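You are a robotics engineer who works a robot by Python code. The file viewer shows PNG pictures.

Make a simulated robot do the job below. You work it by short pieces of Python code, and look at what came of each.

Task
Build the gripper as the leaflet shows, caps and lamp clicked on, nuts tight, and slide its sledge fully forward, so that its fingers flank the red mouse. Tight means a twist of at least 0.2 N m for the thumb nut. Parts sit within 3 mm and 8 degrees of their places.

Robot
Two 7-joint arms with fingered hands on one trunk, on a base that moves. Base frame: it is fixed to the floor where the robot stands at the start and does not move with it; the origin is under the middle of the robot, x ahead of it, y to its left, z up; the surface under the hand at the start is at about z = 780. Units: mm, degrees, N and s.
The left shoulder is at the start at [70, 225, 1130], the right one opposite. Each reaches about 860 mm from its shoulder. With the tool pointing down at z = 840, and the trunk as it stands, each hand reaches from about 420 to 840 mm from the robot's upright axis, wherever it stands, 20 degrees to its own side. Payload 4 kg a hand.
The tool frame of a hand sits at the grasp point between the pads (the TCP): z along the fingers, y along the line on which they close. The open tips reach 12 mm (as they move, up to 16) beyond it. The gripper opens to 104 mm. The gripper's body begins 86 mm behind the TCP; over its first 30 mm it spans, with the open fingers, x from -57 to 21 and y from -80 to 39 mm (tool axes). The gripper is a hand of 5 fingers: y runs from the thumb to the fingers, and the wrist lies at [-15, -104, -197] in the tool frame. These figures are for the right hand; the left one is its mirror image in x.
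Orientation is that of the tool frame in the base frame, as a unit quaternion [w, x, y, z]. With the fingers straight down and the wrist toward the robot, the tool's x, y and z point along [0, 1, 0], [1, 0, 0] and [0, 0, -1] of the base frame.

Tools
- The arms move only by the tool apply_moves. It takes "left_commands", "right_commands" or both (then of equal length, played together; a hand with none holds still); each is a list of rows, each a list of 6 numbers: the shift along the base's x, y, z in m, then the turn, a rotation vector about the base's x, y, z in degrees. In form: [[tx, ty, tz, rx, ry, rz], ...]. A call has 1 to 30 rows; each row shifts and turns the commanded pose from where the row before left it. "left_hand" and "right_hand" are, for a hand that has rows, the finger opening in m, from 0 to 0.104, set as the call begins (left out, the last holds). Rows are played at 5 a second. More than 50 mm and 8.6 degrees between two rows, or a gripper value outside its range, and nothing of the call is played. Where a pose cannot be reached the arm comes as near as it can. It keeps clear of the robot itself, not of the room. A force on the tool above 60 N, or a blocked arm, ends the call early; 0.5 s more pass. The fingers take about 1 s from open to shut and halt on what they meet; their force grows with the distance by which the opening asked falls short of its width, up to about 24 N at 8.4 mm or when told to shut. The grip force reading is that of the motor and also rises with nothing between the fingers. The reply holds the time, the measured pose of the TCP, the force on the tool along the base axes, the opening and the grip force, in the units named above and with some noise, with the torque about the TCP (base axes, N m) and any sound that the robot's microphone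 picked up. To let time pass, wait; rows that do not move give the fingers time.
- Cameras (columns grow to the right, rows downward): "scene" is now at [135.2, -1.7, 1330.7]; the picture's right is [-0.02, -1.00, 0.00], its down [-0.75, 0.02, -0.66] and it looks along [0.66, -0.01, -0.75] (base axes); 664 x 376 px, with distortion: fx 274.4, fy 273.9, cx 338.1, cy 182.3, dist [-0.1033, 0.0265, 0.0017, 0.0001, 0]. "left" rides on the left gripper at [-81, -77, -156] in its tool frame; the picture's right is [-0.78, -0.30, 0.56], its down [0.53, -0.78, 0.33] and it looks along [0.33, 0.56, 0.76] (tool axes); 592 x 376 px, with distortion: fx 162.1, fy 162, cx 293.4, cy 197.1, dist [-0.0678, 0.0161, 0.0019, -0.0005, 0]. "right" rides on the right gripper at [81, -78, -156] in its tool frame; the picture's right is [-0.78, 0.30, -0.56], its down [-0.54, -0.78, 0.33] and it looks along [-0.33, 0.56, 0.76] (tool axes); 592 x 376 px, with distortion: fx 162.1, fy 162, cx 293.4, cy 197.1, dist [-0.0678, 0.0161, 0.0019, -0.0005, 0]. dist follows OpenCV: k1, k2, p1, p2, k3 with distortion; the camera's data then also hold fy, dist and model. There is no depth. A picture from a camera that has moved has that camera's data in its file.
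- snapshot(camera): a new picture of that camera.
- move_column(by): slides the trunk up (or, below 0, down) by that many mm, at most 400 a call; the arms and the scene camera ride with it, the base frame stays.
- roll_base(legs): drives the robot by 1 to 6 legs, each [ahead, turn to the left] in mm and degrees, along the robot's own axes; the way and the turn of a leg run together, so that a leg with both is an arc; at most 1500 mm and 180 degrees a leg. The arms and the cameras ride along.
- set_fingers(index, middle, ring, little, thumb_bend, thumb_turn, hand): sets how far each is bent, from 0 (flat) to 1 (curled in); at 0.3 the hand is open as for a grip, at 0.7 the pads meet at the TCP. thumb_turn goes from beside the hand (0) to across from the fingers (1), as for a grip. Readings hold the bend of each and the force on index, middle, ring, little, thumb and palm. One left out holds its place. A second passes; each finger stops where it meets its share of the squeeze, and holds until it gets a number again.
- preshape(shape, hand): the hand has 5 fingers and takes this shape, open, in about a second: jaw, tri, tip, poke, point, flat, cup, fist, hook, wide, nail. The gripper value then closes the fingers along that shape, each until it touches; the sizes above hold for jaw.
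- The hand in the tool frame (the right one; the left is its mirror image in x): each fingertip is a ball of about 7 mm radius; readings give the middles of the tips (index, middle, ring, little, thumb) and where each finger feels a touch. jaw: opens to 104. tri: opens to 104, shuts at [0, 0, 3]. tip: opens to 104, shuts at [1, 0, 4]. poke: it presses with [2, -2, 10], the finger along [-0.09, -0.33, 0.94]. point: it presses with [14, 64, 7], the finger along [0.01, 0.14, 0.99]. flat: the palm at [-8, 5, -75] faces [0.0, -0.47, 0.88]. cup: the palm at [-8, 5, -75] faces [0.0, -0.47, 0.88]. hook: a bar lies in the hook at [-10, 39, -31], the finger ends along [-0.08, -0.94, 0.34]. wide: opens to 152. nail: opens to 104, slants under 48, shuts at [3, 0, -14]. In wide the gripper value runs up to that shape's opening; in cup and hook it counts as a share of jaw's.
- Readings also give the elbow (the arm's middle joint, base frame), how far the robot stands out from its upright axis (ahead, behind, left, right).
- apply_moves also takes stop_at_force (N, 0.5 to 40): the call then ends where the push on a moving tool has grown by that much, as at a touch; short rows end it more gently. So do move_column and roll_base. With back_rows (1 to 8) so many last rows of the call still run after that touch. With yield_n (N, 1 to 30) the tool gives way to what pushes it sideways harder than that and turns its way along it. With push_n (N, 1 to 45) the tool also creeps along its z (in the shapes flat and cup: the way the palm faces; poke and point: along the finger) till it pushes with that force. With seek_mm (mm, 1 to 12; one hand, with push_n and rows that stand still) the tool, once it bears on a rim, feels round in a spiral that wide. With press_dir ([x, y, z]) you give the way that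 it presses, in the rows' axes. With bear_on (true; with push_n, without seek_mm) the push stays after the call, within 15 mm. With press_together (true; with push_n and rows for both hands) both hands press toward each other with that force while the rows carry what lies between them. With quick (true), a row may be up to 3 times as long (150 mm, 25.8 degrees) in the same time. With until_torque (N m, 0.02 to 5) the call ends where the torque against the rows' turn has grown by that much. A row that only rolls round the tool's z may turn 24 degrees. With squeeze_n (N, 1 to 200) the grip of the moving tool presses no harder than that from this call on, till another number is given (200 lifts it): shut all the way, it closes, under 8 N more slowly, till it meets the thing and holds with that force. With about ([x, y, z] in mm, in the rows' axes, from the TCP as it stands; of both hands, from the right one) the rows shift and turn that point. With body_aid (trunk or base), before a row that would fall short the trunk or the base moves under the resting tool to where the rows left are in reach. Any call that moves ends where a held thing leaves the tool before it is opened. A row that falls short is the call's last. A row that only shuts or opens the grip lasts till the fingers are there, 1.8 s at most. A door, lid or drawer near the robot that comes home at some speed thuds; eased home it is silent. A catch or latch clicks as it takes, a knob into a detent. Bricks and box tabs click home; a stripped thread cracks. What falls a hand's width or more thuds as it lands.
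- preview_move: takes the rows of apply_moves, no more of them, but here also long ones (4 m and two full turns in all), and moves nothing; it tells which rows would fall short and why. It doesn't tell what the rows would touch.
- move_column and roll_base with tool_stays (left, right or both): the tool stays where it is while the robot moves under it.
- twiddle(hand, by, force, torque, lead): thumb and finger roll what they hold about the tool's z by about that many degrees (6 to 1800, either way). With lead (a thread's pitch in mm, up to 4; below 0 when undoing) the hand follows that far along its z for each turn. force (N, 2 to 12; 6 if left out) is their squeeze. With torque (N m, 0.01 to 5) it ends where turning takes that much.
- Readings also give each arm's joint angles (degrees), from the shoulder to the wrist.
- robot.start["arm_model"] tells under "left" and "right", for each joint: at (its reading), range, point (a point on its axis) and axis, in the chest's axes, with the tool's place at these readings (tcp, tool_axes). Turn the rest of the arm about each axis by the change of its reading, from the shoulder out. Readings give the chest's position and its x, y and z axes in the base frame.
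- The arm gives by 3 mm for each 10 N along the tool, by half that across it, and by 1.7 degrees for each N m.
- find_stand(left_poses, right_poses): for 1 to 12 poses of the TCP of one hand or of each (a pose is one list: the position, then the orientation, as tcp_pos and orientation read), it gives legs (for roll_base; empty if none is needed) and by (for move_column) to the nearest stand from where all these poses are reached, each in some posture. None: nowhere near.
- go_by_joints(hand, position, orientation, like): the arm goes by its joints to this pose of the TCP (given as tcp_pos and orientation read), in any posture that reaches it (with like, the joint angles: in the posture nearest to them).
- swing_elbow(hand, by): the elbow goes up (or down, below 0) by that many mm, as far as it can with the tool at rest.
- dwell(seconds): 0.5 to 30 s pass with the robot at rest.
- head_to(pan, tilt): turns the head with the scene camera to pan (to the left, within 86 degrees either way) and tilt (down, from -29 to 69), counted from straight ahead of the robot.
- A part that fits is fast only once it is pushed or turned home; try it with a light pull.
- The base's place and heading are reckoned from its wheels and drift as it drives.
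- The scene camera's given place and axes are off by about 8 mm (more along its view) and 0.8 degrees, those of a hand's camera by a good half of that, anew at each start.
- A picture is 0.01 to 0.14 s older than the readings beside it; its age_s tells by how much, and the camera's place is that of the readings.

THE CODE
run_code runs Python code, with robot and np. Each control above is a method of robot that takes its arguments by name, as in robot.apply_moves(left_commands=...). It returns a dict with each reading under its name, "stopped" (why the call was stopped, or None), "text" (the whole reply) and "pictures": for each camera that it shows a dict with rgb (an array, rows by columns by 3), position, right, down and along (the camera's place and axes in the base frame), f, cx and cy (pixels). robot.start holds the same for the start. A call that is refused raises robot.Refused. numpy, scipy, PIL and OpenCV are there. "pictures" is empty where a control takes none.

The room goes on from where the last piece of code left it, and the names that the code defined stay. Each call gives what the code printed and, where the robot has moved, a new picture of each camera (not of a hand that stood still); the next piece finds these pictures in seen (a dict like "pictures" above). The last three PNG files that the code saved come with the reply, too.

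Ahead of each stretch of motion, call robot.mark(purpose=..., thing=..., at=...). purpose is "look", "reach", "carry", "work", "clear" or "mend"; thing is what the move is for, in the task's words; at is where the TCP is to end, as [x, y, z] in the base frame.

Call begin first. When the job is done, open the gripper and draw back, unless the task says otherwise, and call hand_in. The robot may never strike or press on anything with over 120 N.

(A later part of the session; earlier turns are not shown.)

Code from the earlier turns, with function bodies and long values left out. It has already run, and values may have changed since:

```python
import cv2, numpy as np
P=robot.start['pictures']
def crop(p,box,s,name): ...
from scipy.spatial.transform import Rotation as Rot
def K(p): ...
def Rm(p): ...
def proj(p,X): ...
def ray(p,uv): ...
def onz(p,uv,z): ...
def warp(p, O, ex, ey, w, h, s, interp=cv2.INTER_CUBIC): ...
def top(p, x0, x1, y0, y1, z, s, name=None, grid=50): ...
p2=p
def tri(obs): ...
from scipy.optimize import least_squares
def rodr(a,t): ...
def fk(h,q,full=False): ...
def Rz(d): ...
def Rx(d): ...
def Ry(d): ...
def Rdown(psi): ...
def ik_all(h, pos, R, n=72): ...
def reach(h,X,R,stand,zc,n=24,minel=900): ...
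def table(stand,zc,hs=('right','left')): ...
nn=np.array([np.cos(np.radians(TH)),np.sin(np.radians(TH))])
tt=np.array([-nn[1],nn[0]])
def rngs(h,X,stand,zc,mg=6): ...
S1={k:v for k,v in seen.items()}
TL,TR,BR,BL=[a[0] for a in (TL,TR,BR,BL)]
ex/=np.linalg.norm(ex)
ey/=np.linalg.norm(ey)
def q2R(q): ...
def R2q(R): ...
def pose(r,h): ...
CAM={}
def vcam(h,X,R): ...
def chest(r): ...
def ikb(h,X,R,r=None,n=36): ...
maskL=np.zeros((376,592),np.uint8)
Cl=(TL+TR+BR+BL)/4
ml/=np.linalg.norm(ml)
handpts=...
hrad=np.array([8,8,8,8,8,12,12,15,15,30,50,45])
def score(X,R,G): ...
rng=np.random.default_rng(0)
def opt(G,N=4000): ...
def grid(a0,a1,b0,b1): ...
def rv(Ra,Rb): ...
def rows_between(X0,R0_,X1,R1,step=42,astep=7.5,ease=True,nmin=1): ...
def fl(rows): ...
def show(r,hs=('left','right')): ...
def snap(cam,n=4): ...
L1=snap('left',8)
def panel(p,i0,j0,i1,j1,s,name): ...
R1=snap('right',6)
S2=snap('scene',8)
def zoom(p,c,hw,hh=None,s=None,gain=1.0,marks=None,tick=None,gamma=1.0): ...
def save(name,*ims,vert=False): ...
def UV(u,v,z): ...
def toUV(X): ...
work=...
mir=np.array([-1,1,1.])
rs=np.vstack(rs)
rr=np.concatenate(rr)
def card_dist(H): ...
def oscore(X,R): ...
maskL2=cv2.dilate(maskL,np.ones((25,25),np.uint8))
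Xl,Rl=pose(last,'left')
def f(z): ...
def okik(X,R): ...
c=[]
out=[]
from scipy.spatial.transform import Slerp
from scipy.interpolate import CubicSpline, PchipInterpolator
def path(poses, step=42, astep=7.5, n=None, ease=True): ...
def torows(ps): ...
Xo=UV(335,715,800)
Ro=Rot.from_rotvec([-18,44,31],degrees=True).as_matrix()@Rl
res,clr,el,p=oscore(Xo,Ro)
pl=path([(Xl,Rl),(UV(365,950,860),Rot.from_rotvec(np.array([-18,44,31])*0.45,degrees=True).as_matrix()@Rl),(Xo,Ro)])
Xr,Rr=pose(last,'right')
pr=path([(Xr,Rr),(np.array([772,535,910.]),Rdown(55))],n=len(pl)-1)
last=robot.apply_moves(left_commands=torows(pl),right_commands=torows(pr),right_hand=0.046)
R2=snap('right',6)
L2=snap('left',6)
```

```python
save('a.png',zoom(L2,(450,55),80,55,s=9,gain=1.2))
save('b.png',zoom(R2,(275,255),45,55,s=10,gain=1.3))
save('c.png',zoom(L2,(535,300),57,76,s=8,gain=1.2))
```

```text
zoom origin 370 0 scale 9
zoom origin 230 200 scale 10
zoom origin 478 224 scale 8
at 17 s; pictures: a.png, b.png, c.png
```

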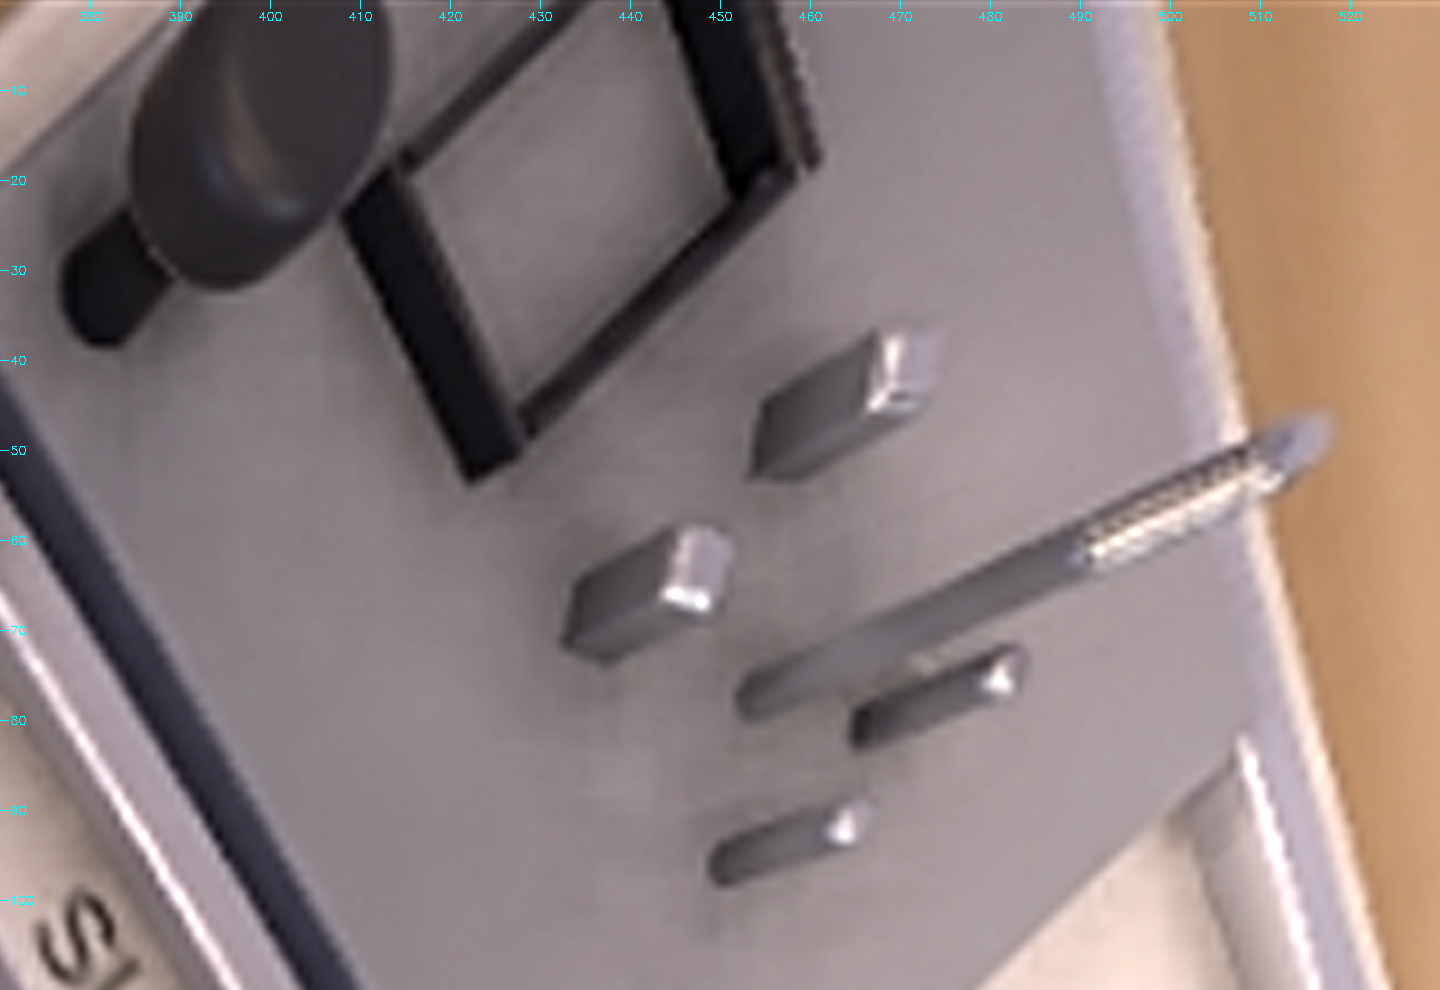

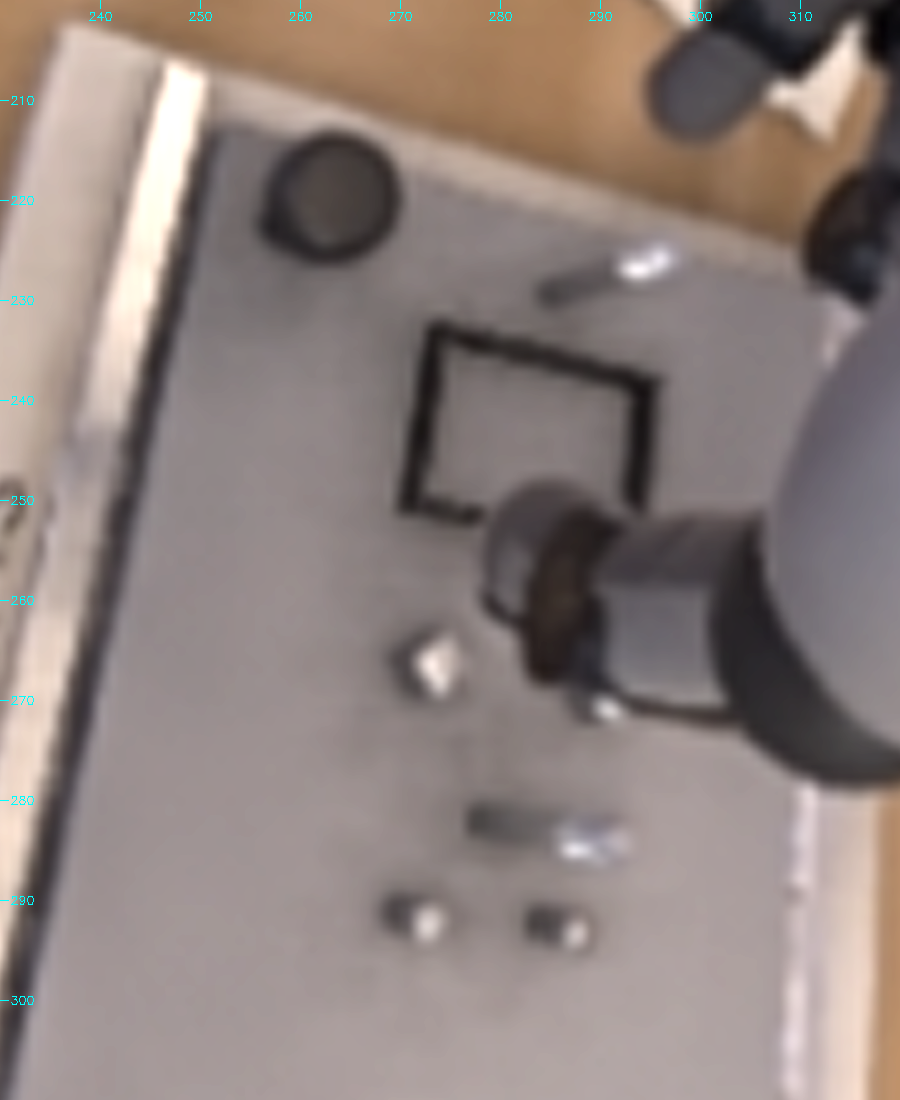

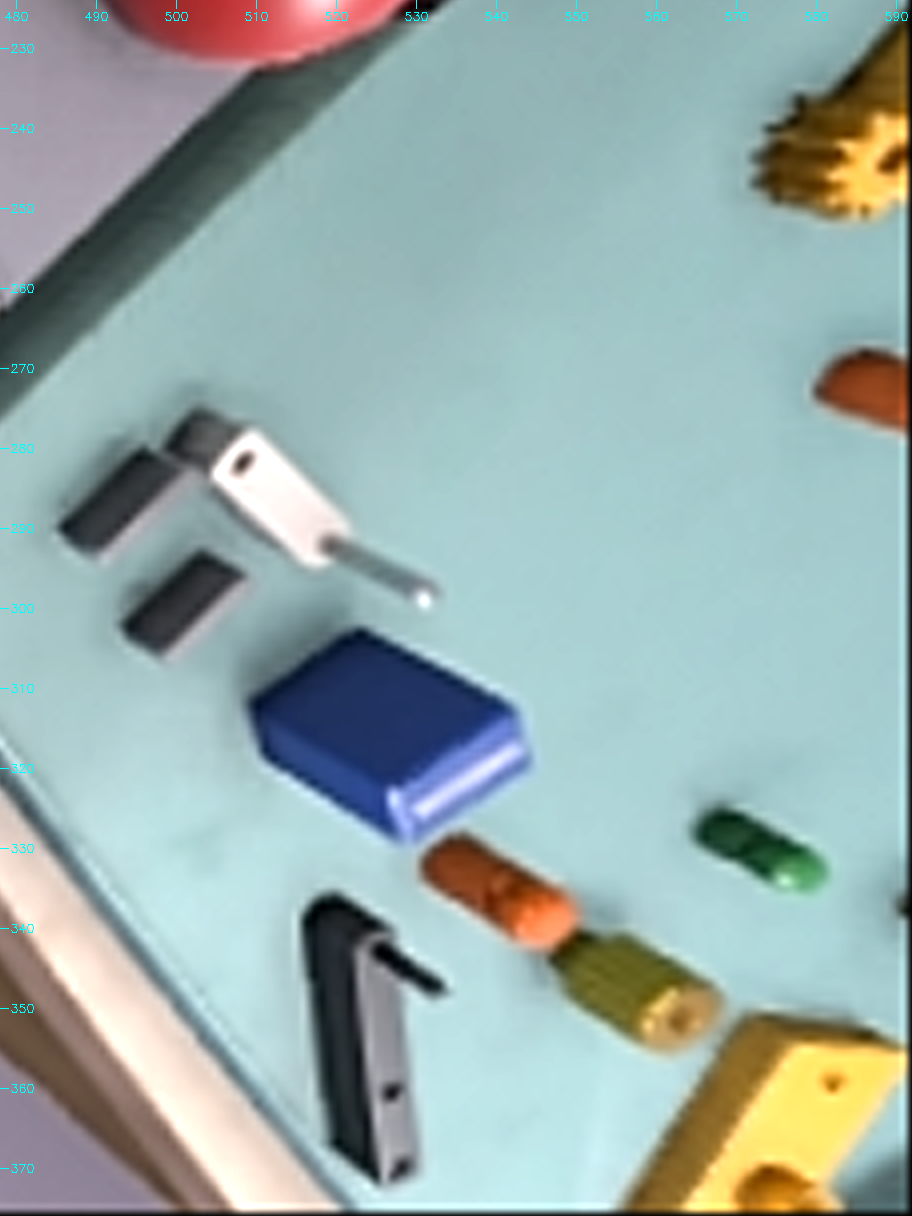

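```python
np.set_printoptions(suppress=True,linewidth=200)
for i in range(6):
    s=robot.snapshot(camera='right'); p=s['pictures']['right']
    print(p['position'],p['along'],p['right'],p['age_s'])
print(s['text'],s['taken'])
for h,p,(X,R) in (('left',P['left'],pose(robot.start,'left')),('left',L1,(Xl,Rl)),('left',L2,L2['pose']),('right',P['right'],pose(robot.start,'right')),('right',R1,(Xr,Rr)),('right',R2,R2['pose'])):
    print(h,np.round(R.T@(p['position']-X),1),np.round(R.T@p['along'],4),np.round(R.T@p['right'],4))
print(last['text'])
```

```text
[ 659.1  519.5 1064.6] [ 0.5894  0.2613 -0.7645] [ 0.8078 -0.203   0.5534] 0.041
[ 659.1  519.5 1064.6] [ 0.5894  0.2613 -0.7645] [ 0.8078 -0.203   0.5534] 0.041
[ 659.1  519.5 1064.6] [ 0.5894  0.2613 -0.7645] [ 0.8078 -0.203   0.5534] 0.041
[ 659.1  519.5 1064.6] [ 0.5894  0.2613 -0.7645] [ 0.8078 -0.203   0.5534] 0.041
[ 659.1  519.5 1064.6] [ 0.5894  0.2613 -0.7645] [ 0.8078 -0.203   0.5534] 0.041
[ 659.1  519.5 1064.6] [ 0.5894  0.2613 -0.7645] [ 0.8078 -0.203   0.5534] 0.041
taken 
left [ -81.1  -76.2 -156.4] [0.3332 0.5552 0.7621] [-0.7774 -0.2955  0.5552]
left [ -81.7  -78.3 -156. ] [0.3318 0.5566 0.7616] [-0.7755 -0.2988  0.5562]
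left [ -81.3  -77.3 -155. ] [0.3333 0.5568 0.7609] [-0.7761 -0.2962  0.5567]
right [  81.7  -78.7 -154.5] [-0.334   0.5558  0.7613] [-0.776   0.2963 -0.5568]
right [  81.6  -77.6 -157. ] [-0.3351  0.5558  0.7608] [-0.7761  0.2949 -0.5573]
right [  81.3  -77.6 -155.5] [-0.3351  0.5546  0.7616] [-0.7762  0.2957 -0.5568]
time: 17.4
left_tcp_pos: [558.5, 554.0, 798.4]
left_orientation: [0.063, 0.267, 0.839, -0.47]
left_contact_force: [-0.3, -1.0, 0.6]
left_ft_torque: [0.05, 0.0, -0.02]
left_gripper_width: 103.7
left_grasp_force: 0.0
left_shape: jaw
left_bend: [0.3, 0.3, 0.3, 0.3, 0.3, 0.97]
left_finger forces: [0.0, 0.0, 0.1, 0.1, 0.0, 0.0]
left_fingertips: [[-5.4, 58.2, 3.5], [11.3, 58.5, 4.0], [28.2, 60.1, -0.2], [42.8, 57.6, -19.6], [-0.3, -59.2, 1.8]]
left_joint angles: [23.8, 36.7, -44.2, 124.9, 57.9, -86.3, 101.2]
left_elbow: [277.9, 844.7, 882.6]
right_tcp_pos: [769.5, 536.3, 908.6]
right_orientation: [-0.002, 0.301, 0.954, -0.001]
right_contact_force: [0.3, 0.0, -0.2]
right_ft_torque: [0.0, 0.01, 0.01]
right_gripper_width: 44.5
right_grasp_force: 0.1
right_shape: tip
right_bend: [0.52, 0.93, 0.95, 0.96, 0.53, 1.0]
right_finger forces: [0.0, 0.1, 0.1, 0.0, 0.0, 0.0]
right_fingertips: [[0.1, 30.0, 4.0], [-9.1, -4.4, -47.0], [-25.2, -7.1, -55.0], [-37.4, -7.9, -61.8], [-0.7, -31.4, 3.2]]
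right_joint angles: [65.4, 34.1, -63.6, 108.9, -126.1, 76.2, -146.7]
right_elbow: [697.3, 144.2, 1022.8]
left joints allow a turn about the tool's z of: [250.0, -90.0]
right joints allow a turn about the tool's z of: [340.0, -20.0]
trunk travel left (down, up): [-625.0, 315.0]
robot x, y, heading: [245.4, 396.8, 21.4]
stands out: [594.0, 270.0, 489.0, 470.0]
chest position: [246.4, 394.5, 1130.9]
chest axes: [[0.932, 0.3625, -0.0003], [-0.3625, 0.932, 0.0001], [0.0003, 0.0, 1.0]]
head pan, tilt: [-37.9, 47.9]
at 17 s; pictures: none, as the robot has not moved
```

```python
a=robot.snapshot(camera='right')['pictures']['right']['rgb'].astype(float); b=robot.snapshot(camera='right')['pictures']['right']['rgb'].astype(float)
print('diff',(a-b).std())
for i in range(3):
    r=robot.dwell(seconds=0.5); p=robot.snapshot(camera='right')['pictures']['right']; pl_=robot.snapshot(camera='left')['pictures']['left']
    print(r['right_tcp_pos'],r['right_orientation'],p['position'],p['along'],r['left_tcp_pos'],pl_['position'],r['chest position'],r['right_joint angles'],(p['rgb']-a).std())
last=r
```

```text
diff 1.2766822954332058
[769.4, 536.4, 909.1] [-0.002, 0.301, 0.954, -0.001] [ 659.   519.5 1065. ] [ 0.5897  0.2617 -0.7641] [558.5, 554.3, 798.6] [610.9 618.1 971.2] [246.3, 394.6, 1130.8] [65.4, 34.1, -63.5, 108.9, -126.0, 76.2, -146.7] 3.6565995715946844
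[769.4, 536.3, 909.1] [-0.002, 0.301, 0.954, -0.001] [ 659.   519.4 1065. ] [ 0.5897  0.2615 -0.7641] [558.5, 554.4, 798.7] [610.9 618.2 971.2] [246.2, 394.6, 1130.8] [65.4, 34.2, -63.5, 108.9, -126.0, 76.2, -146.7] 2.9601781873491317
[769.4, 536.3, 909.1] [-0.002, 0.301, 0.954, -0.001] [ 659.   519.4 1065. ] [ 0.5897  0.2614 -0.7642] [558.5, 554.5, 798.6] [610.9 618.2 971.2] [246.2, 394.6, 1130.8] [65.4, 34.2, -63.5, 108.9, -126.0, 76.2, -146.7] 2.894106657849719
at 19 s; pictures: scene
```

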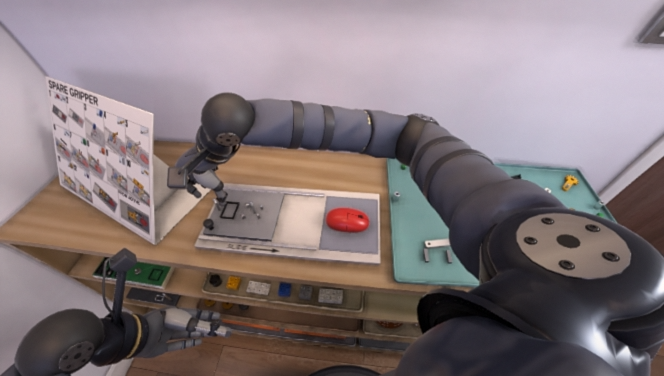

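```python
from scipy.sparse import lil_matrix
from scipy import ndimage as ndi
PICS={}
def reg(name,p,cam,base='B',tp=None):
    PICS[name]=dict(p=p,cam=cam,base=base,tp=tp,d=np.zeros(6))
reg('S0',P['scene'],'scene','A'); reg('L0',P['left'],'left','A'); reg('R0',P['right'],'right','A'); reg('S0b',p2,'scene','A')
reg('S1',S1['scene'],'scene'); reg('L1a',S1['left'],'left'); reg('R1',R1,'right',tp=(Xr,Rr)); reg('L1',L1,'left',tp=(Xl,Rl)); reg('S2',S2,'scene'); reg('R2',R2,'right',tp=R2['pose']); reg('L2',L2,'left',tp=L2['pose'])
MOUNT={c:np.zeros(6) for c in ('left','right','scene')}; BASEA=np.zeros(3)
def corr(p,mount,d=None,base=None):
    q=dict(p); M=Rm(p).T
    pos=p['position']+M@mount[:3]; M=M@Rot.from_rotvec(mount[3:],degrees=True).as_matrix()
    if d is not None:
        pos=pos+d[:3]; M=Rot.from_rotvec(d[3:],degrees=True).as_matrix()@M
    if base is not None:
        Rb=Rz(base[2]); pos=Rb@pos+[base[0],base[1],0]; M=Rb@M
    q['position']=pos; q['right'],q['down'],q['along']=M.T
    return q
def C(name):
    e=PICS[name]; return corr(e['p'],MOUNT[e['cam']],e['d'],BASEA if e['base']=='A' else None)
def gray(im): return cv2.cvtColor(im,cv2.COLOR_RGB2GRAY).astype(np.float32)
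def locres(p,X,e1,e2):
    uv=proj(p,np.array([X,X+e1,X+e2])); J=np.c_[uv[1]-uv[0],uv[2]-uv[0]]; c=(X-p['position'])@Rm(p).T
    ok=c[2]>0 and np.hypot(c[0],c[1])<2.6*c[2] and 6<uv[0,0]<p['rgb'].shape[1]-6 and 6<uv[0,1]<370
    return (np.linalg.svd(J,compute_uv=False)[1] if ok else 0),J
def patch(p,X,e1,e2,half,s):
    n=int(half*s); return gray(warp(p,X-e1*n/s-e2*n/s,e1,e2,(2*n+1.01)/s,(2*n+1.01)/s,s))
def blurto(im,Jown,Jother,s,sig=0.7):
    # blur im with the other picture's pixel footprint
    Ji=np.linalg.inv(Jother)*s; Sg=sig**2*Ji@Ji.T+0.3*np.eye(2); n=int(min(12,3*np.sqrt(np.linalg.eigvalsh(Sg)[1]))+1)
    g=np.stack(np.meshgrid(np.arange(-n,n+1),np.arange(-n,n+1)),-1); k=np.exp(-0.5*np.einsum('...i,ij,...j',g,np.linalg.inv(Sg),g)); 
    return cv2.filter2D(im,-1,(k/k.sum()).astype(np.float32))
def match(pa,pb,X,e1,e2,half,srch,s):
    ra,Ja=locres(pa,X,e1,e2); rb,Jb=locres(pb,X,e1,e2)
    if min(ra,rb)*half<2.5: return None
    a=blurto(patch(pa,X,e1,e2,half+6/s,s),Ja,Jb,s)[6:-6,6:-6]; b=blurto(patch(pb,X,e1,e2,half+srch,s),Jb,Ja,s)
    m=cv2.matchTemplate(b,a,cv2.TM_CCOEFF_NORMED); j,i=np.unravel_index(m.argmax(),m.shape)
    if i in(0,m.shape[1]-1) or j in(0,m.shape[0]-1): return None
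    w=m[j-1:j+2,i-1:i+2].astype(float); g=np.array([w[1,2]-w[1,0],w[2,1]-w[0,1]])/2
    H=np.array([[w[1,2]+w[1,0]-2*w[1,1],(w[2,2]+w[0,0]-w[0,2]-w[2,0])/4],[0,w[2,1]+w[0,1]-2*w[1,1]]]); H[1,0]=H[0,1]
    ev=np.linalg.eigvalsh(-H)
    if ev[0]<=0 or ev[0]/ev[1]<0.08: return None
    d=np.array([i,j])-np.linalg.solve(H,g)-(m.shape[0]-1)/2
    return m.max(),X+e1*d[0]/s+e2*d[1]/s
TRK=[]  # dict(X,plane,obs={name:uv})
def plane_tracks(plane,O,e1,e2,w,h,ref,others,half,srch,s,N=40,thr=0.85,q=0.03):
    pr=C(ref); im=gray(warp(pr,O,e1,e2,w,h,s)); cs=cv2.goodFeaturesToTrack(cv2.GaussianBlur(im,(0,0),1.5),N,q,half*s,blockSize=int(half*s)|1)
    out=[]
    for c in cs[:,0]:
        X=O+e1*c[0]/s+e2*c[1]/s; o={ref:proj(pr,X)}
        for nme in others:
            pb=C(nme); m=match(pr,pb,X,e1,e2,half,srch,s)
            if m and m[0]>thr: o[nme]=proj(pb,m[1])
        if len(o)>1: out.append(dict(X=X,plane=plane,obs=o))
    from collections import Counter
    print(plane,ref,len(out),dict(Counter(k for t in out for k in t['obs'])))
    return out
ey2=np.cross(ml,ex)
TRK=plane_tracks('leaf',TL+ey2*45,ex,ey2,410,240,'L1',['S1','L1a','R1','S2','R2'],22,30,1.0,N=60)
ez=np.array([0,0,1.]); eU=np.r_[nn,0]; eV=np.r_[tt,0]
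save('a.png',*[warp(C(k),UV(450,1400,0),-eV,-eU,1500,800,0.45) for k in ('L1a','L2')])
save('b.png',*[warp(C(k),UV(450,1400,0),-eV,-eU,1500,800,0.45) for k in ('R2','R1')])
save('c.png',*[warp(C(k),UV(450,1400,0),-eV,-eU,1500,800,0.45) for k in ('L0','S0')])
```

```text
leaf L1 55 {'L1': 55, 'S1': 55, 'L1a': 51, 'R1': 42, 'S2': 55, 'R2': 29}
at 19 s; pictures: a.png, b.png, c.png
```

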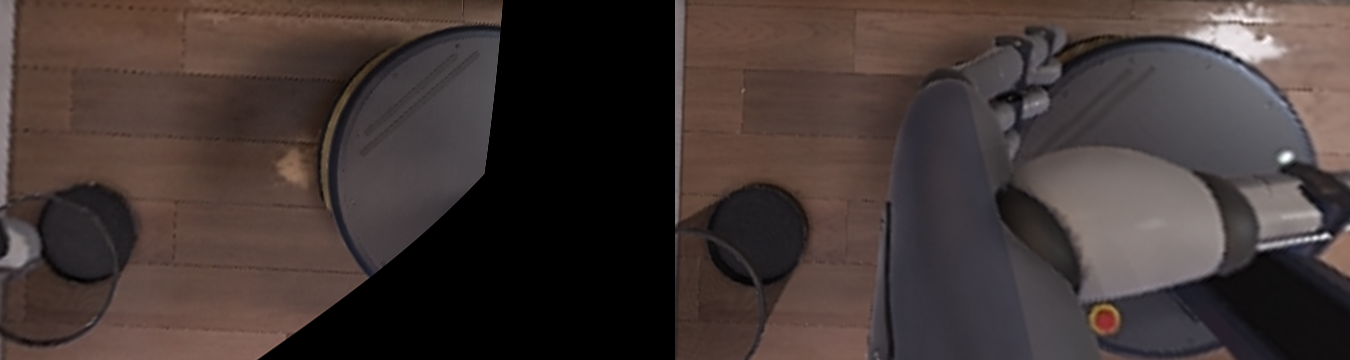

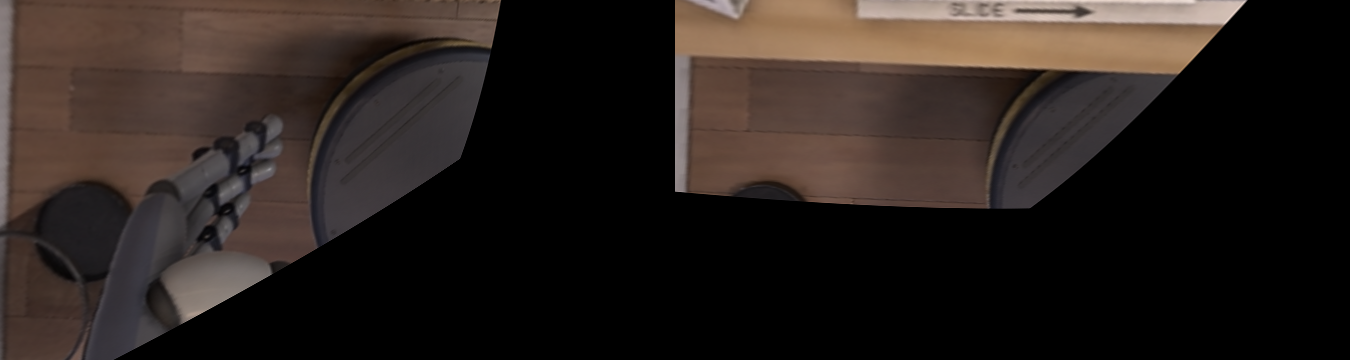

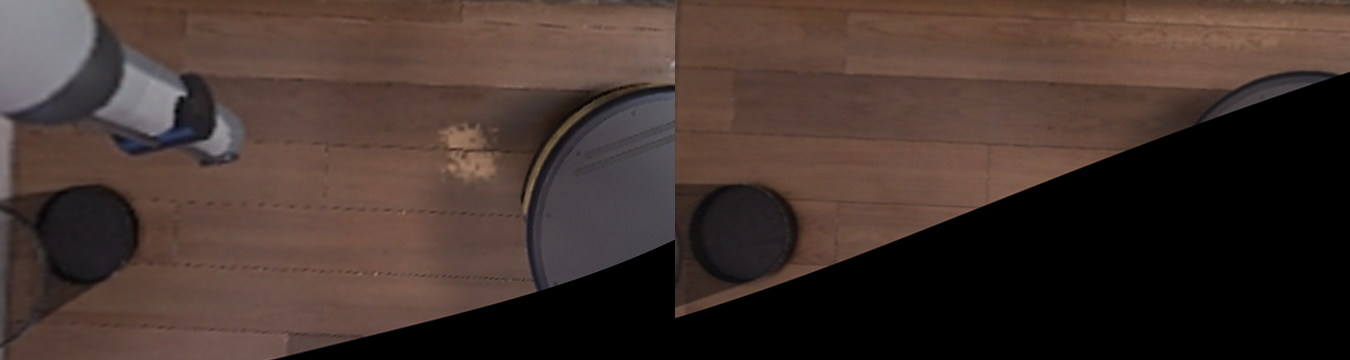

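```python
def seeds(plane,pts,e1,e2,ref,others,half,srch,s,thr=0.8):
    out=[]; pr=C(ref)
    for X in pts:
        o={ref:proj(pr,X)}
        for nme in others:
            pb=C(nme); m=match(pr,pb,X,e1,e2,half,srch,s)
            if m and m[0]>thr: o[nme]=proj(pb,m[1])
        print(plane,np.round(toUV(X)),list(o))
        if len(o)>1: out.append(dict(X=X,plane=plane,obs=o))
    return out
fp=[UV(450-j/0.45,1400-i/0.45,0) for i,j in ((68,70),(68,133),(181,11),(181,72),(172,203))]
TF=seeds('floor',fp,eU,eV,'L2',['L1a','R2','R1','L0','S0','S0b','S1','L1'],55,45,0.5)
MAN=dict(knob={'S2':[207.6,222.3],'R1':[167.1,233.1],'L1a':[461.8,131.3],'L1':[548.9,242.7],'R2':[263.8,219.2]},
gN={'S2':[242.3,214],'R1':[194,256.2],'L1a':[509.8,116.3],'L1':[581.5,229.5],'L2':[447.8,62.2],'R2':[274,266.5]},
gF={'S2':[247,203.3],'R1':[208.75,250.4],'L1a':[510.3,103],'L1':[559,209.5],'L2':[470.9,40.2]},
lN={'S2':[257.6,214],'R1':[200.5,271.2],'L1a':[546.5,109.2],'L2':[465.3,90.9],'R2':[273,292.4]},
lF={'S2':[261,204.8],'R1':[212.4,265.9],'L1a':[547.8,97.7],'L2':[482.2,74.7],'R2':[287.6,293.3]},
sF={'S2':[250.3,201.5],'R1':[206.2,262.1],'L1a':[544.2,92.8],'L2':[516,48],'R2':[291.2,284.5]},
sR={'S2':[213.4,197.8],'R1':[194.3,223.2],'L1a':[465.4,105.9],'L1':[539.3,202.9],'R2':[296.5,225.8]},
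sFb={'S2':[254.4,211.5],'L1a':[525.5,111.5],'L2':[454,77.4],'R2':[278.2,281.8]},
sRb={'S2':[218.8,209.3],'L1a':[460,120],'L1':[505.3,215],'R2':[285,229.4]})
TM=[dict(X=tri([(C(k),v) for k,v in o.items()])[0],plane=None,obs={k:np.array(v) for k,v in o.items()},name=n,sig=0.7) for n,o in MAN.items()]
PL={'leaf':[Cl.copy(),ml.copy()],'floor':[np.zeros(3),ez],'track':[np.array([0,0,792.]),ez]}
def BA(tracks,verbose=True,sd=(0.6,0.1),tsig=None):
    global BASEA
    names=[k for k in PICS if any(k in t['obs'] for t in tracks)]; cams=['left','right','scene']; nT=len(tracks)
    x0=np.r_[np.concatenate([MOUNT[c] for c in cams]),BASEA,np.concatenate([PICS[k]['d'] for k in names]),np.zeros(3),PL['track'][0][2],np.concatenate([t['X'] for t in tracks])]
    o_d=21; o_p=o_d+6*len(names); o_x=o_p+4
    idx={k:[i for i,t in enumerate(tracks) if k in t['obs']] for k in names}
    uvs={k:np.array([tracks[i]['obs'][k] for i in idx[k]]) for k in names}; sg={k:np.array([tracks[i].get('sig',0.4) for i in idx[k]])[:,None] for k in names}
    c0,m0=PL['leaf']; a0=np.cross(m0,ez); a0/=np.linalg.norm(a0); b0=np.cross(m0,a0)
    pli={q:[i for i,t in enumerate(tracks) if t['plane']==q] for q in PL}
    def fun(x):
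        X=x[o_x:].reshape(-1,3); rs=[]
        for j,k in enumerate(names):
            e=PICS[k]; ci=cams.index(e['cam']); q=corr(e['p'],x[6*ci:6*ci+6],x[o_d+6*j:o_d+6*j+6],x[18:21] if e['base']=='A' else None)
            r=(proj(q,X[idx[k]])-uvs[k])/sg[k]; nr=np.linalg.norm(r,axis=1,keepdims=True)+1e-9
            rs.append((r*np.sqrt(4*np.log1p(nr**2/4))/nr).ravel())
            rs.append(x[o_d+6*j:o_d+6*j+6]/np.repeat(sd,3)/(3 if e['cam']=='scene' else 1))
        rs+= [x[0:12]/np.tile(np.repeat([3,0.35],3),2),x[12:18]/np.repeat([6,0.6],3),x[18:21]/[15,15,1.5]]
        m=m0+a0*x[o_p]+b0*x[o_p+1]
        rs.append(((X[pli['leaf']]-c0)@m-x[o_p+2])/0.1); rs.append(X[pli['floor'],2]/1.0); rs.append((X[pli['track'],2]-x[o_p+3])/0.1)
        if tsig is not None: rs.append(tsig(x,X,tracks))
        return np.concatenate(rs)
    s=least_squares(fun,x0,method='trf',x_scale='jac',max_nfev=25); x=s.x
    for i,c in enumerate(cams): MOUNT[c]=x[6*i:6*i+6]
    BASEA=x[18:21]
    for j,k in enumerate(names): PICS[k]['d']=x[o_d+6*j:o_d+6*j+6]
    m=m0+a0*x[o_p]+b0*x[o_p+1]; PL['leaf']=[c0+m*x[o_p+2],m/np.linalg.norm(m)]; PL['track'][0][2]=x[o_p+3]
    for i,t in enumerate(tracks): t['X']=x[o_x+3*i:o_x+3*i+3]
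    cov=np.linalg.pinv(s.jac.T@s.jac); se=np.sqrt(np.diag(cov))
    if verbose:
        for i,c in enumerate(cams): print(c,np.round(MOUNT[c],2),'+-',np.round(se[6*i:6*i+6],2))
        print('baseA',np.round(BASEA,2),'track z',PL['track'][0][2])
        for k in names:
            e=proj(C(k),np.array([tracks[i]['X'] for i in idx[k]]))-uvs[k]; print(k,len(e),'med',np.round(np.median(np.linalg.norm(e,axis=1)),2),'d',np.round(PICS[k]['d'],2))
        for i,t in enumerate(tracks):
            if 'name' in t: print(t['name'],np.round(t['X'],1),np.round(toUV(t['X']),1),'+-',np.round(se[o_x+3*i:o_x+3*i+3],1))
BA(TRK+TF+TM)
```

```text
floor [ 294. 1249.    0.] ['L2', 'L1a', 'R2', 'S0', 'S0b', 'S1']
floor [ 154. 1249.    0.] ['L2', 'R2', 'R1', 'S0', 'S0b', 'S1', 'L1']
floor [426. 998.   0.] ['L2', 'L1a', 'L0', 'S0', 'S0b']
floor [290. 998.   0.] ['L2', 'L1a', 'R2', 'S0b', 'L1']
floor [  -1. 1018.    0.] ['L2', 'L1a']
left [-0.15  0.92  6.43 -0.18 -0.42 -0.02] +- [1.4  1.22 1.38 0.12 0.14 0.12]
right [-0.11 -1.1   0.2   0.05 -0.36  0.38] +- [1.07 1.13 1.16 0.14 0.13 0.14]
scene [ 2.58  2.71  4.66 -0.06 -0.01 -0.41] +- [1.63 1.93 1.82 0.18 0.2  0.2 ]
baseA [-3.19 -0.53 -0.12] track z -156207.71005978758
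S0 3 med 0.35 d [-0.05 -0.2   0.08 -0.04  0.07 -0.05]
L0 1 med 0.13 d [ 0.01  0.03  0.02  0.02 -0.01  0.  ]
S0b 4 med 0.18 d [-0.05 -0.08 -0.   -0.02  0.05 -0.02]
S1 57 med 0.06 d [ 0.05  0.53 -0.45 -0.05 -0.01  0.04]
L1a 64 med 0.08 d [ 0.48  0.05 -0.11 -0.03  0.01  0.1 ]
R1 50 med 0.12 d [-0.18  0.   -0.3   0.01  0.06 -0.03]
L1 62 med 0.09 d [-0.05  0.25  0.32 -0.05 -0.03  0.02]
S2 64 med 0.08 d [-0.15 -0.1   0.   -0.08 -0.13  0.1 ]
R2 40 med 0.13 d [ 0.16  0.14  0.31  0.04 -0.02  0.02]
L2 11 med 0.26 d [-0.38 -0.49 -0.11  0.03 -0.03 -0.11]
knob [771.3 564.6 830.4] [528.9 796.2 830.4] +- [1.3 1.3 1.4]
gN [780.1 490.6 819.9] [562.7 729.8 819.9] +- [1.2 1.2 1.3]
gF [810.3 478.6 819.1] [595.2 728.9 819.1] +- [1.3 1.3 1.3]
lN [769.6 456.3 822. ] [564.7 693.9 822. ] +- [1.4 1.2 1.6]
lF [793.5 446.6 821.4] [590.5 693.1 821.4] +- [1.5 1.3 1.5]
sF [786.6 464.8 850.3] [577.7 707.9 850.3] +- [1.5 1.2 1.4]
sR [819.1 545.9 848.8] [580.2 795.2 848.8] +- [1.3 1.3 1.4]
sFb [787.4 464.7 808.2] [578.5 708.  808.2] +- [1.8 1.4 1.9]
sRb [818.9 546.9 809. ] [579.7 796.  809. ] +- [1.4 1.4 1.5]
at 19 s; pictures: none, as the robot has not moved
```

```python
PL['track'][0][2]=795
TH=-21.8
nn=np.array([np.cos(np.radians(TH)),np.sin(np.radians(TH))]); tt=np.array([-nn[1],nn[0]]); eU=np.r_[nn,0]; eV=np.r_[tt,0]
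def topuv(p,u0,u1,v0,v1,z,s,grid=20,gain=1.15):
    im=warp(p,UV(u1,v1,z),-eV,-eU,v1-v0,u1-u0,s); im=np.clip(im*gain,0,255).astype(np.uint8)
    for u in np.arange(np.ceil(u0/grid)*grid,u1,grid):
        j=int(round((u1-u)*s)); cv2.putText(im,str(int(u)),(2,j+4),0,0.4,(255,0,0),1)
        for v in np.arange(np.ceil(v0/grid)*grid,v1,grid):
            cv2.drawMarker(im,(int(round((v1-v)*s)),j),(255,0,255),cv2.MARKER_CROSS,3,1)
    for v in np.arange(np.ceil(v0/grid)*grid,v1,grid): cv2.putText(im,str(int(v)),(int((v1-v)*s)-12,12),0,0.4,(255,0,0),1)
    return im
for t in TM: print(t['name'],np.round(toUV(t['X']),1))
save('a.png',topuv(C('L2'),450,670,400,850,807,3.3))
save('b.png',topuv(C('R2'),450,670,400,850,807,3.3))
save('c.png',topuv(C('S2'),450,670,400,850,807,3.3))
```

```text
knob [506.5 810.7 830.4]
gN [542.1 745.2 819.9]
gF [574.6 745.3 819.1]
lN [545.1 709.4 822. ]
lF [570.9 709.3 821.4]
sF [557.7 723.7 850.3]
sR [557.8 811.1 848.8]
sFb [558.5 723.9 808.2]
sRb [557.2 811.9 809. ]
at 19 s; pictures: a.png, b.png, c.png
```

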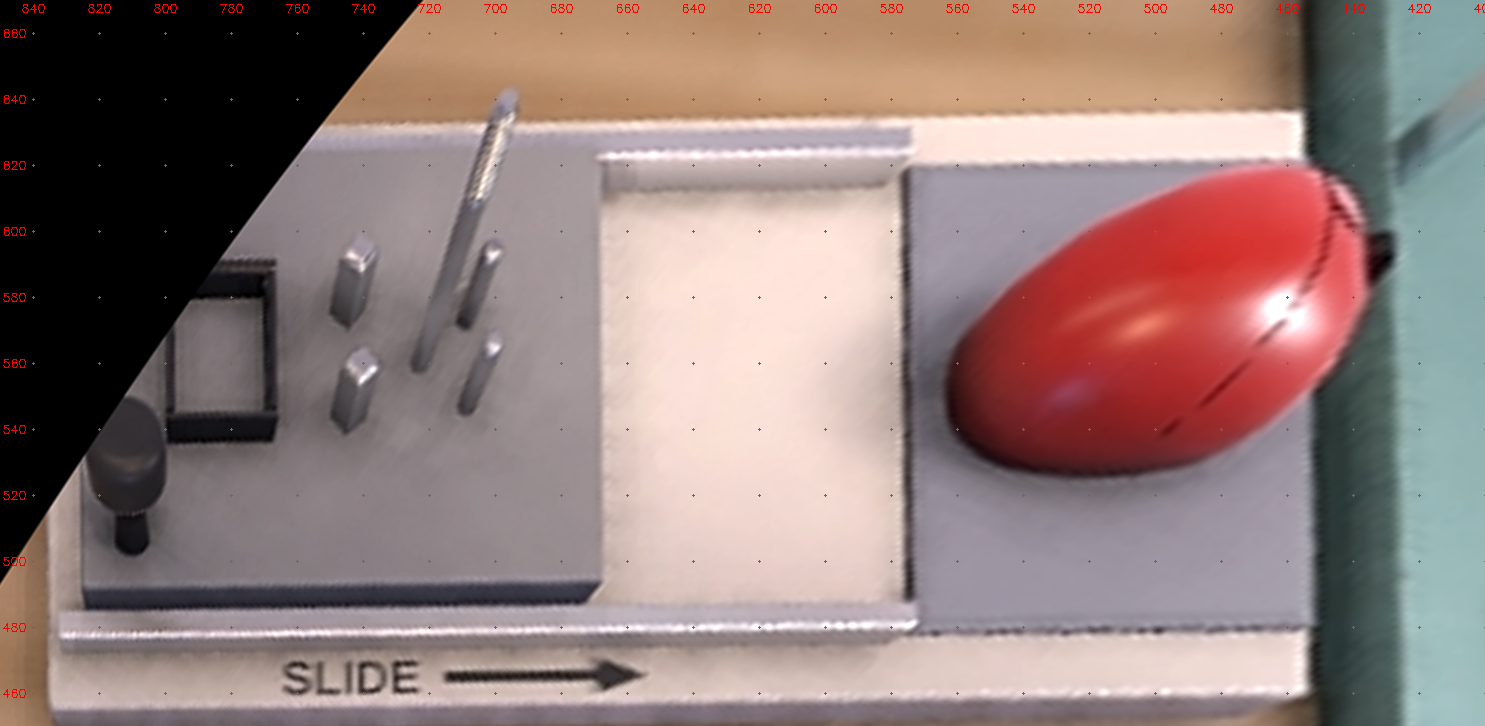

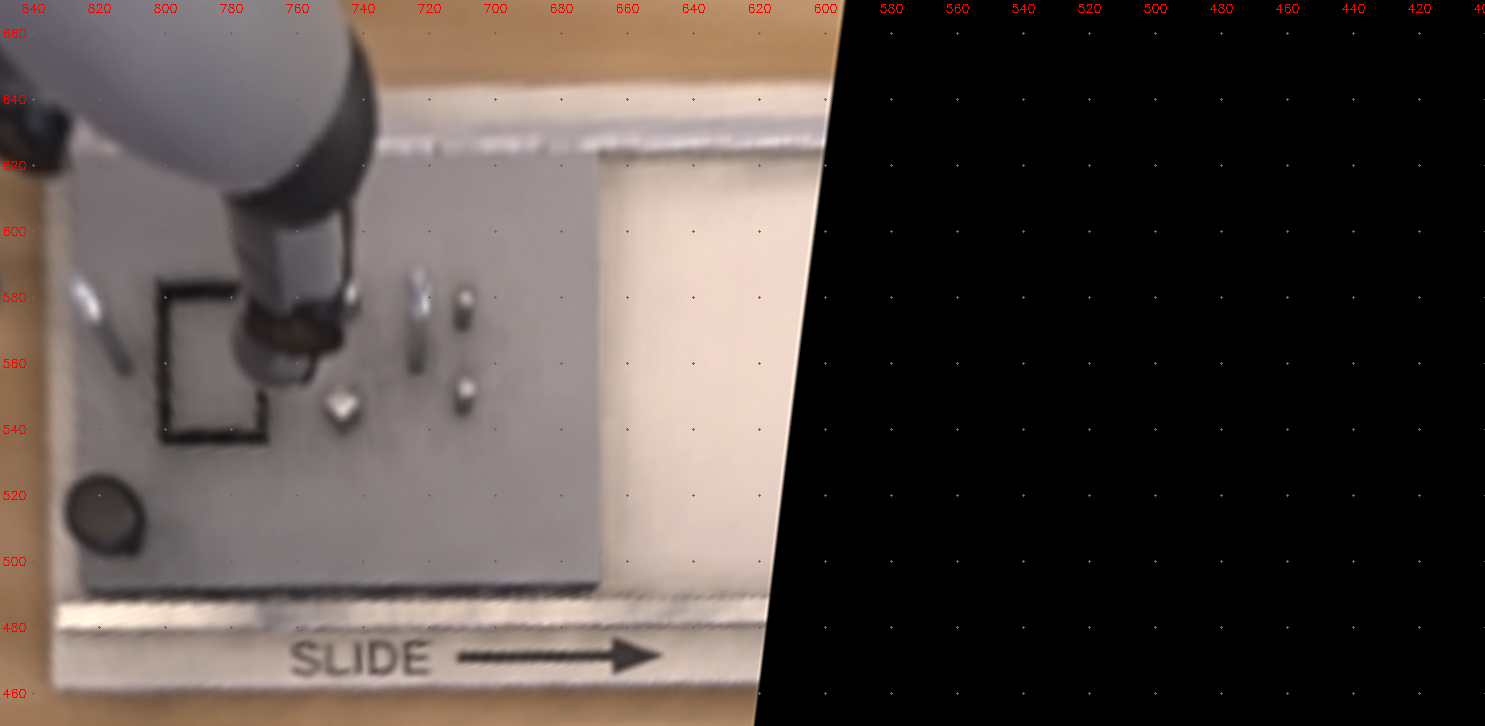

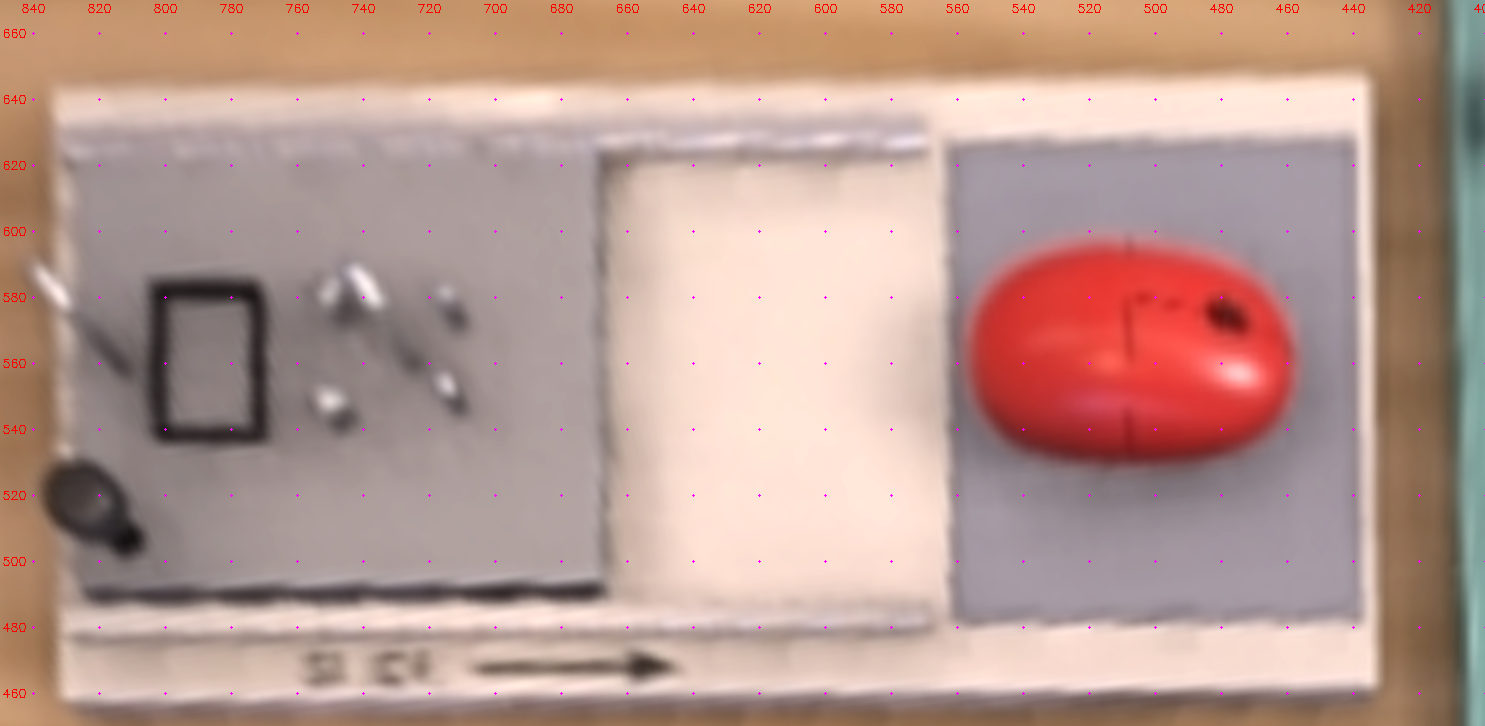

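```python
TH=-21.05
nn=np.array([np.cos(np.radians(TH)),np.sin(np.radians(TH))]); tt=np.array([-nn[1],nn[0]]); eU=np.r_[nn,0]; eV=np.r_[tt,0]
LOG=[]
def mv(poses,step=42,astep=7.5,ease=True,quiet=False,extra=None,hold=0,**kw):
    global last
    ps=path([pose(last,'right')]+[(np.array(X,float),R) for X,R in poses],step,astep,ease=ease)
    rows=torows(ps)+[[0.]*6]*hold+(extra or [])
    while rows:
        last=robot.apply_moves(right_commands=rows[:30],**kw); rows=rows[30:]; LOG.append(last)
        if last['stopped']: break
    if not quiet: st()
    return last
def rel(rows,quiet=False,**kw):
    global last
    rows=[[r[0]/1000,r[1]/1000,r[2]/1000,*(r[3:] if len(r)>3 else (0,0,0))] for r in rows]
    last=robot.apply_moves(right_commands=fl(rows),**kw); LOG.append(last)
    if not quiet: st()
    return last
KNOWN=set(last.keys())|{'right joints allow a turn about the tool\'s z of','left joints allow a turn about the tool\'s z of'}
def st():
    r=last; X,R=pose(r,'right'); psi=np.degrees(np.arctan2(R[1,1],R[0,1]))
    print('t',r['time'],'stop:',r['stopped'],'| X',X,'uv',np.round(toUV(X)[:2],1),'psi %.1f'%psi,'z',np.round(R[:2,2],3),'F',r['right_contact_force'],'T',r['right_ft_torque'],'w',r['right_gripper_width'],'g',r['right_grasp_force'])
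    print('   tips',r['right_fingertips'][0],r['right_fingertips'][4],'ff',r['right_finger forces'],'q',r['right_joint angles'],'el',r['right_elbow'])
    for l in r['text'].split('\n'):
        k=l.split(':')[0]
        if k not in KNOWN or 'sound' in k: print('   >>',l)
def look(name,cams=('right','left'),n=4):
    out=[]
    for c in cams:
        p=snap(c,n); nm=c[0].upper()+name; reg(nm,p,c,tp=pose(last,c) if c!='scene' else None); PICS[nm]['r']=last; out.append(C(nm))
    return out
knob=TM[0]['X'].copy()
robot.mark(purpose="reach",thing="sledge knob",at=[771,565,829])
mv([(knob+[0.4,0.6,36],Rdown(55)),(knob+[0.4,0.6,-1.5],Rdown(55))],step=20)
pr_,pl_=look('3')
save('a.png',zoom(pr_,(295,230),60,60,s=7,gain=1.3),zoom(pl_,(420,45),60,45,s=5,gain=1.3))
```

```text
t 20.6 stop: None | X [773.8 563.6 830. ] uv [519.7 803.9] psi 55.0 z [0.005 0.003] F [0.6, 0.4, 0.6] T [0.0, 0.01, -0.01] w 45.2 g 0.1
   tips [0.1, 30.0, 4.0] [-0.7, -31.4, 3.2] ff [0.0, 0.1, 0.0, 0.0, 0.0, 0.0] q [59.3, 30.0, -69.1, 102.0, -135.2, 67.4, -146.2] el [686.5, 163.1, 985.1]
zoom origin 235 170 scale 7
zoom origin 360 0 scale 5
at 21 s; pictures: scene, right, a.png
```

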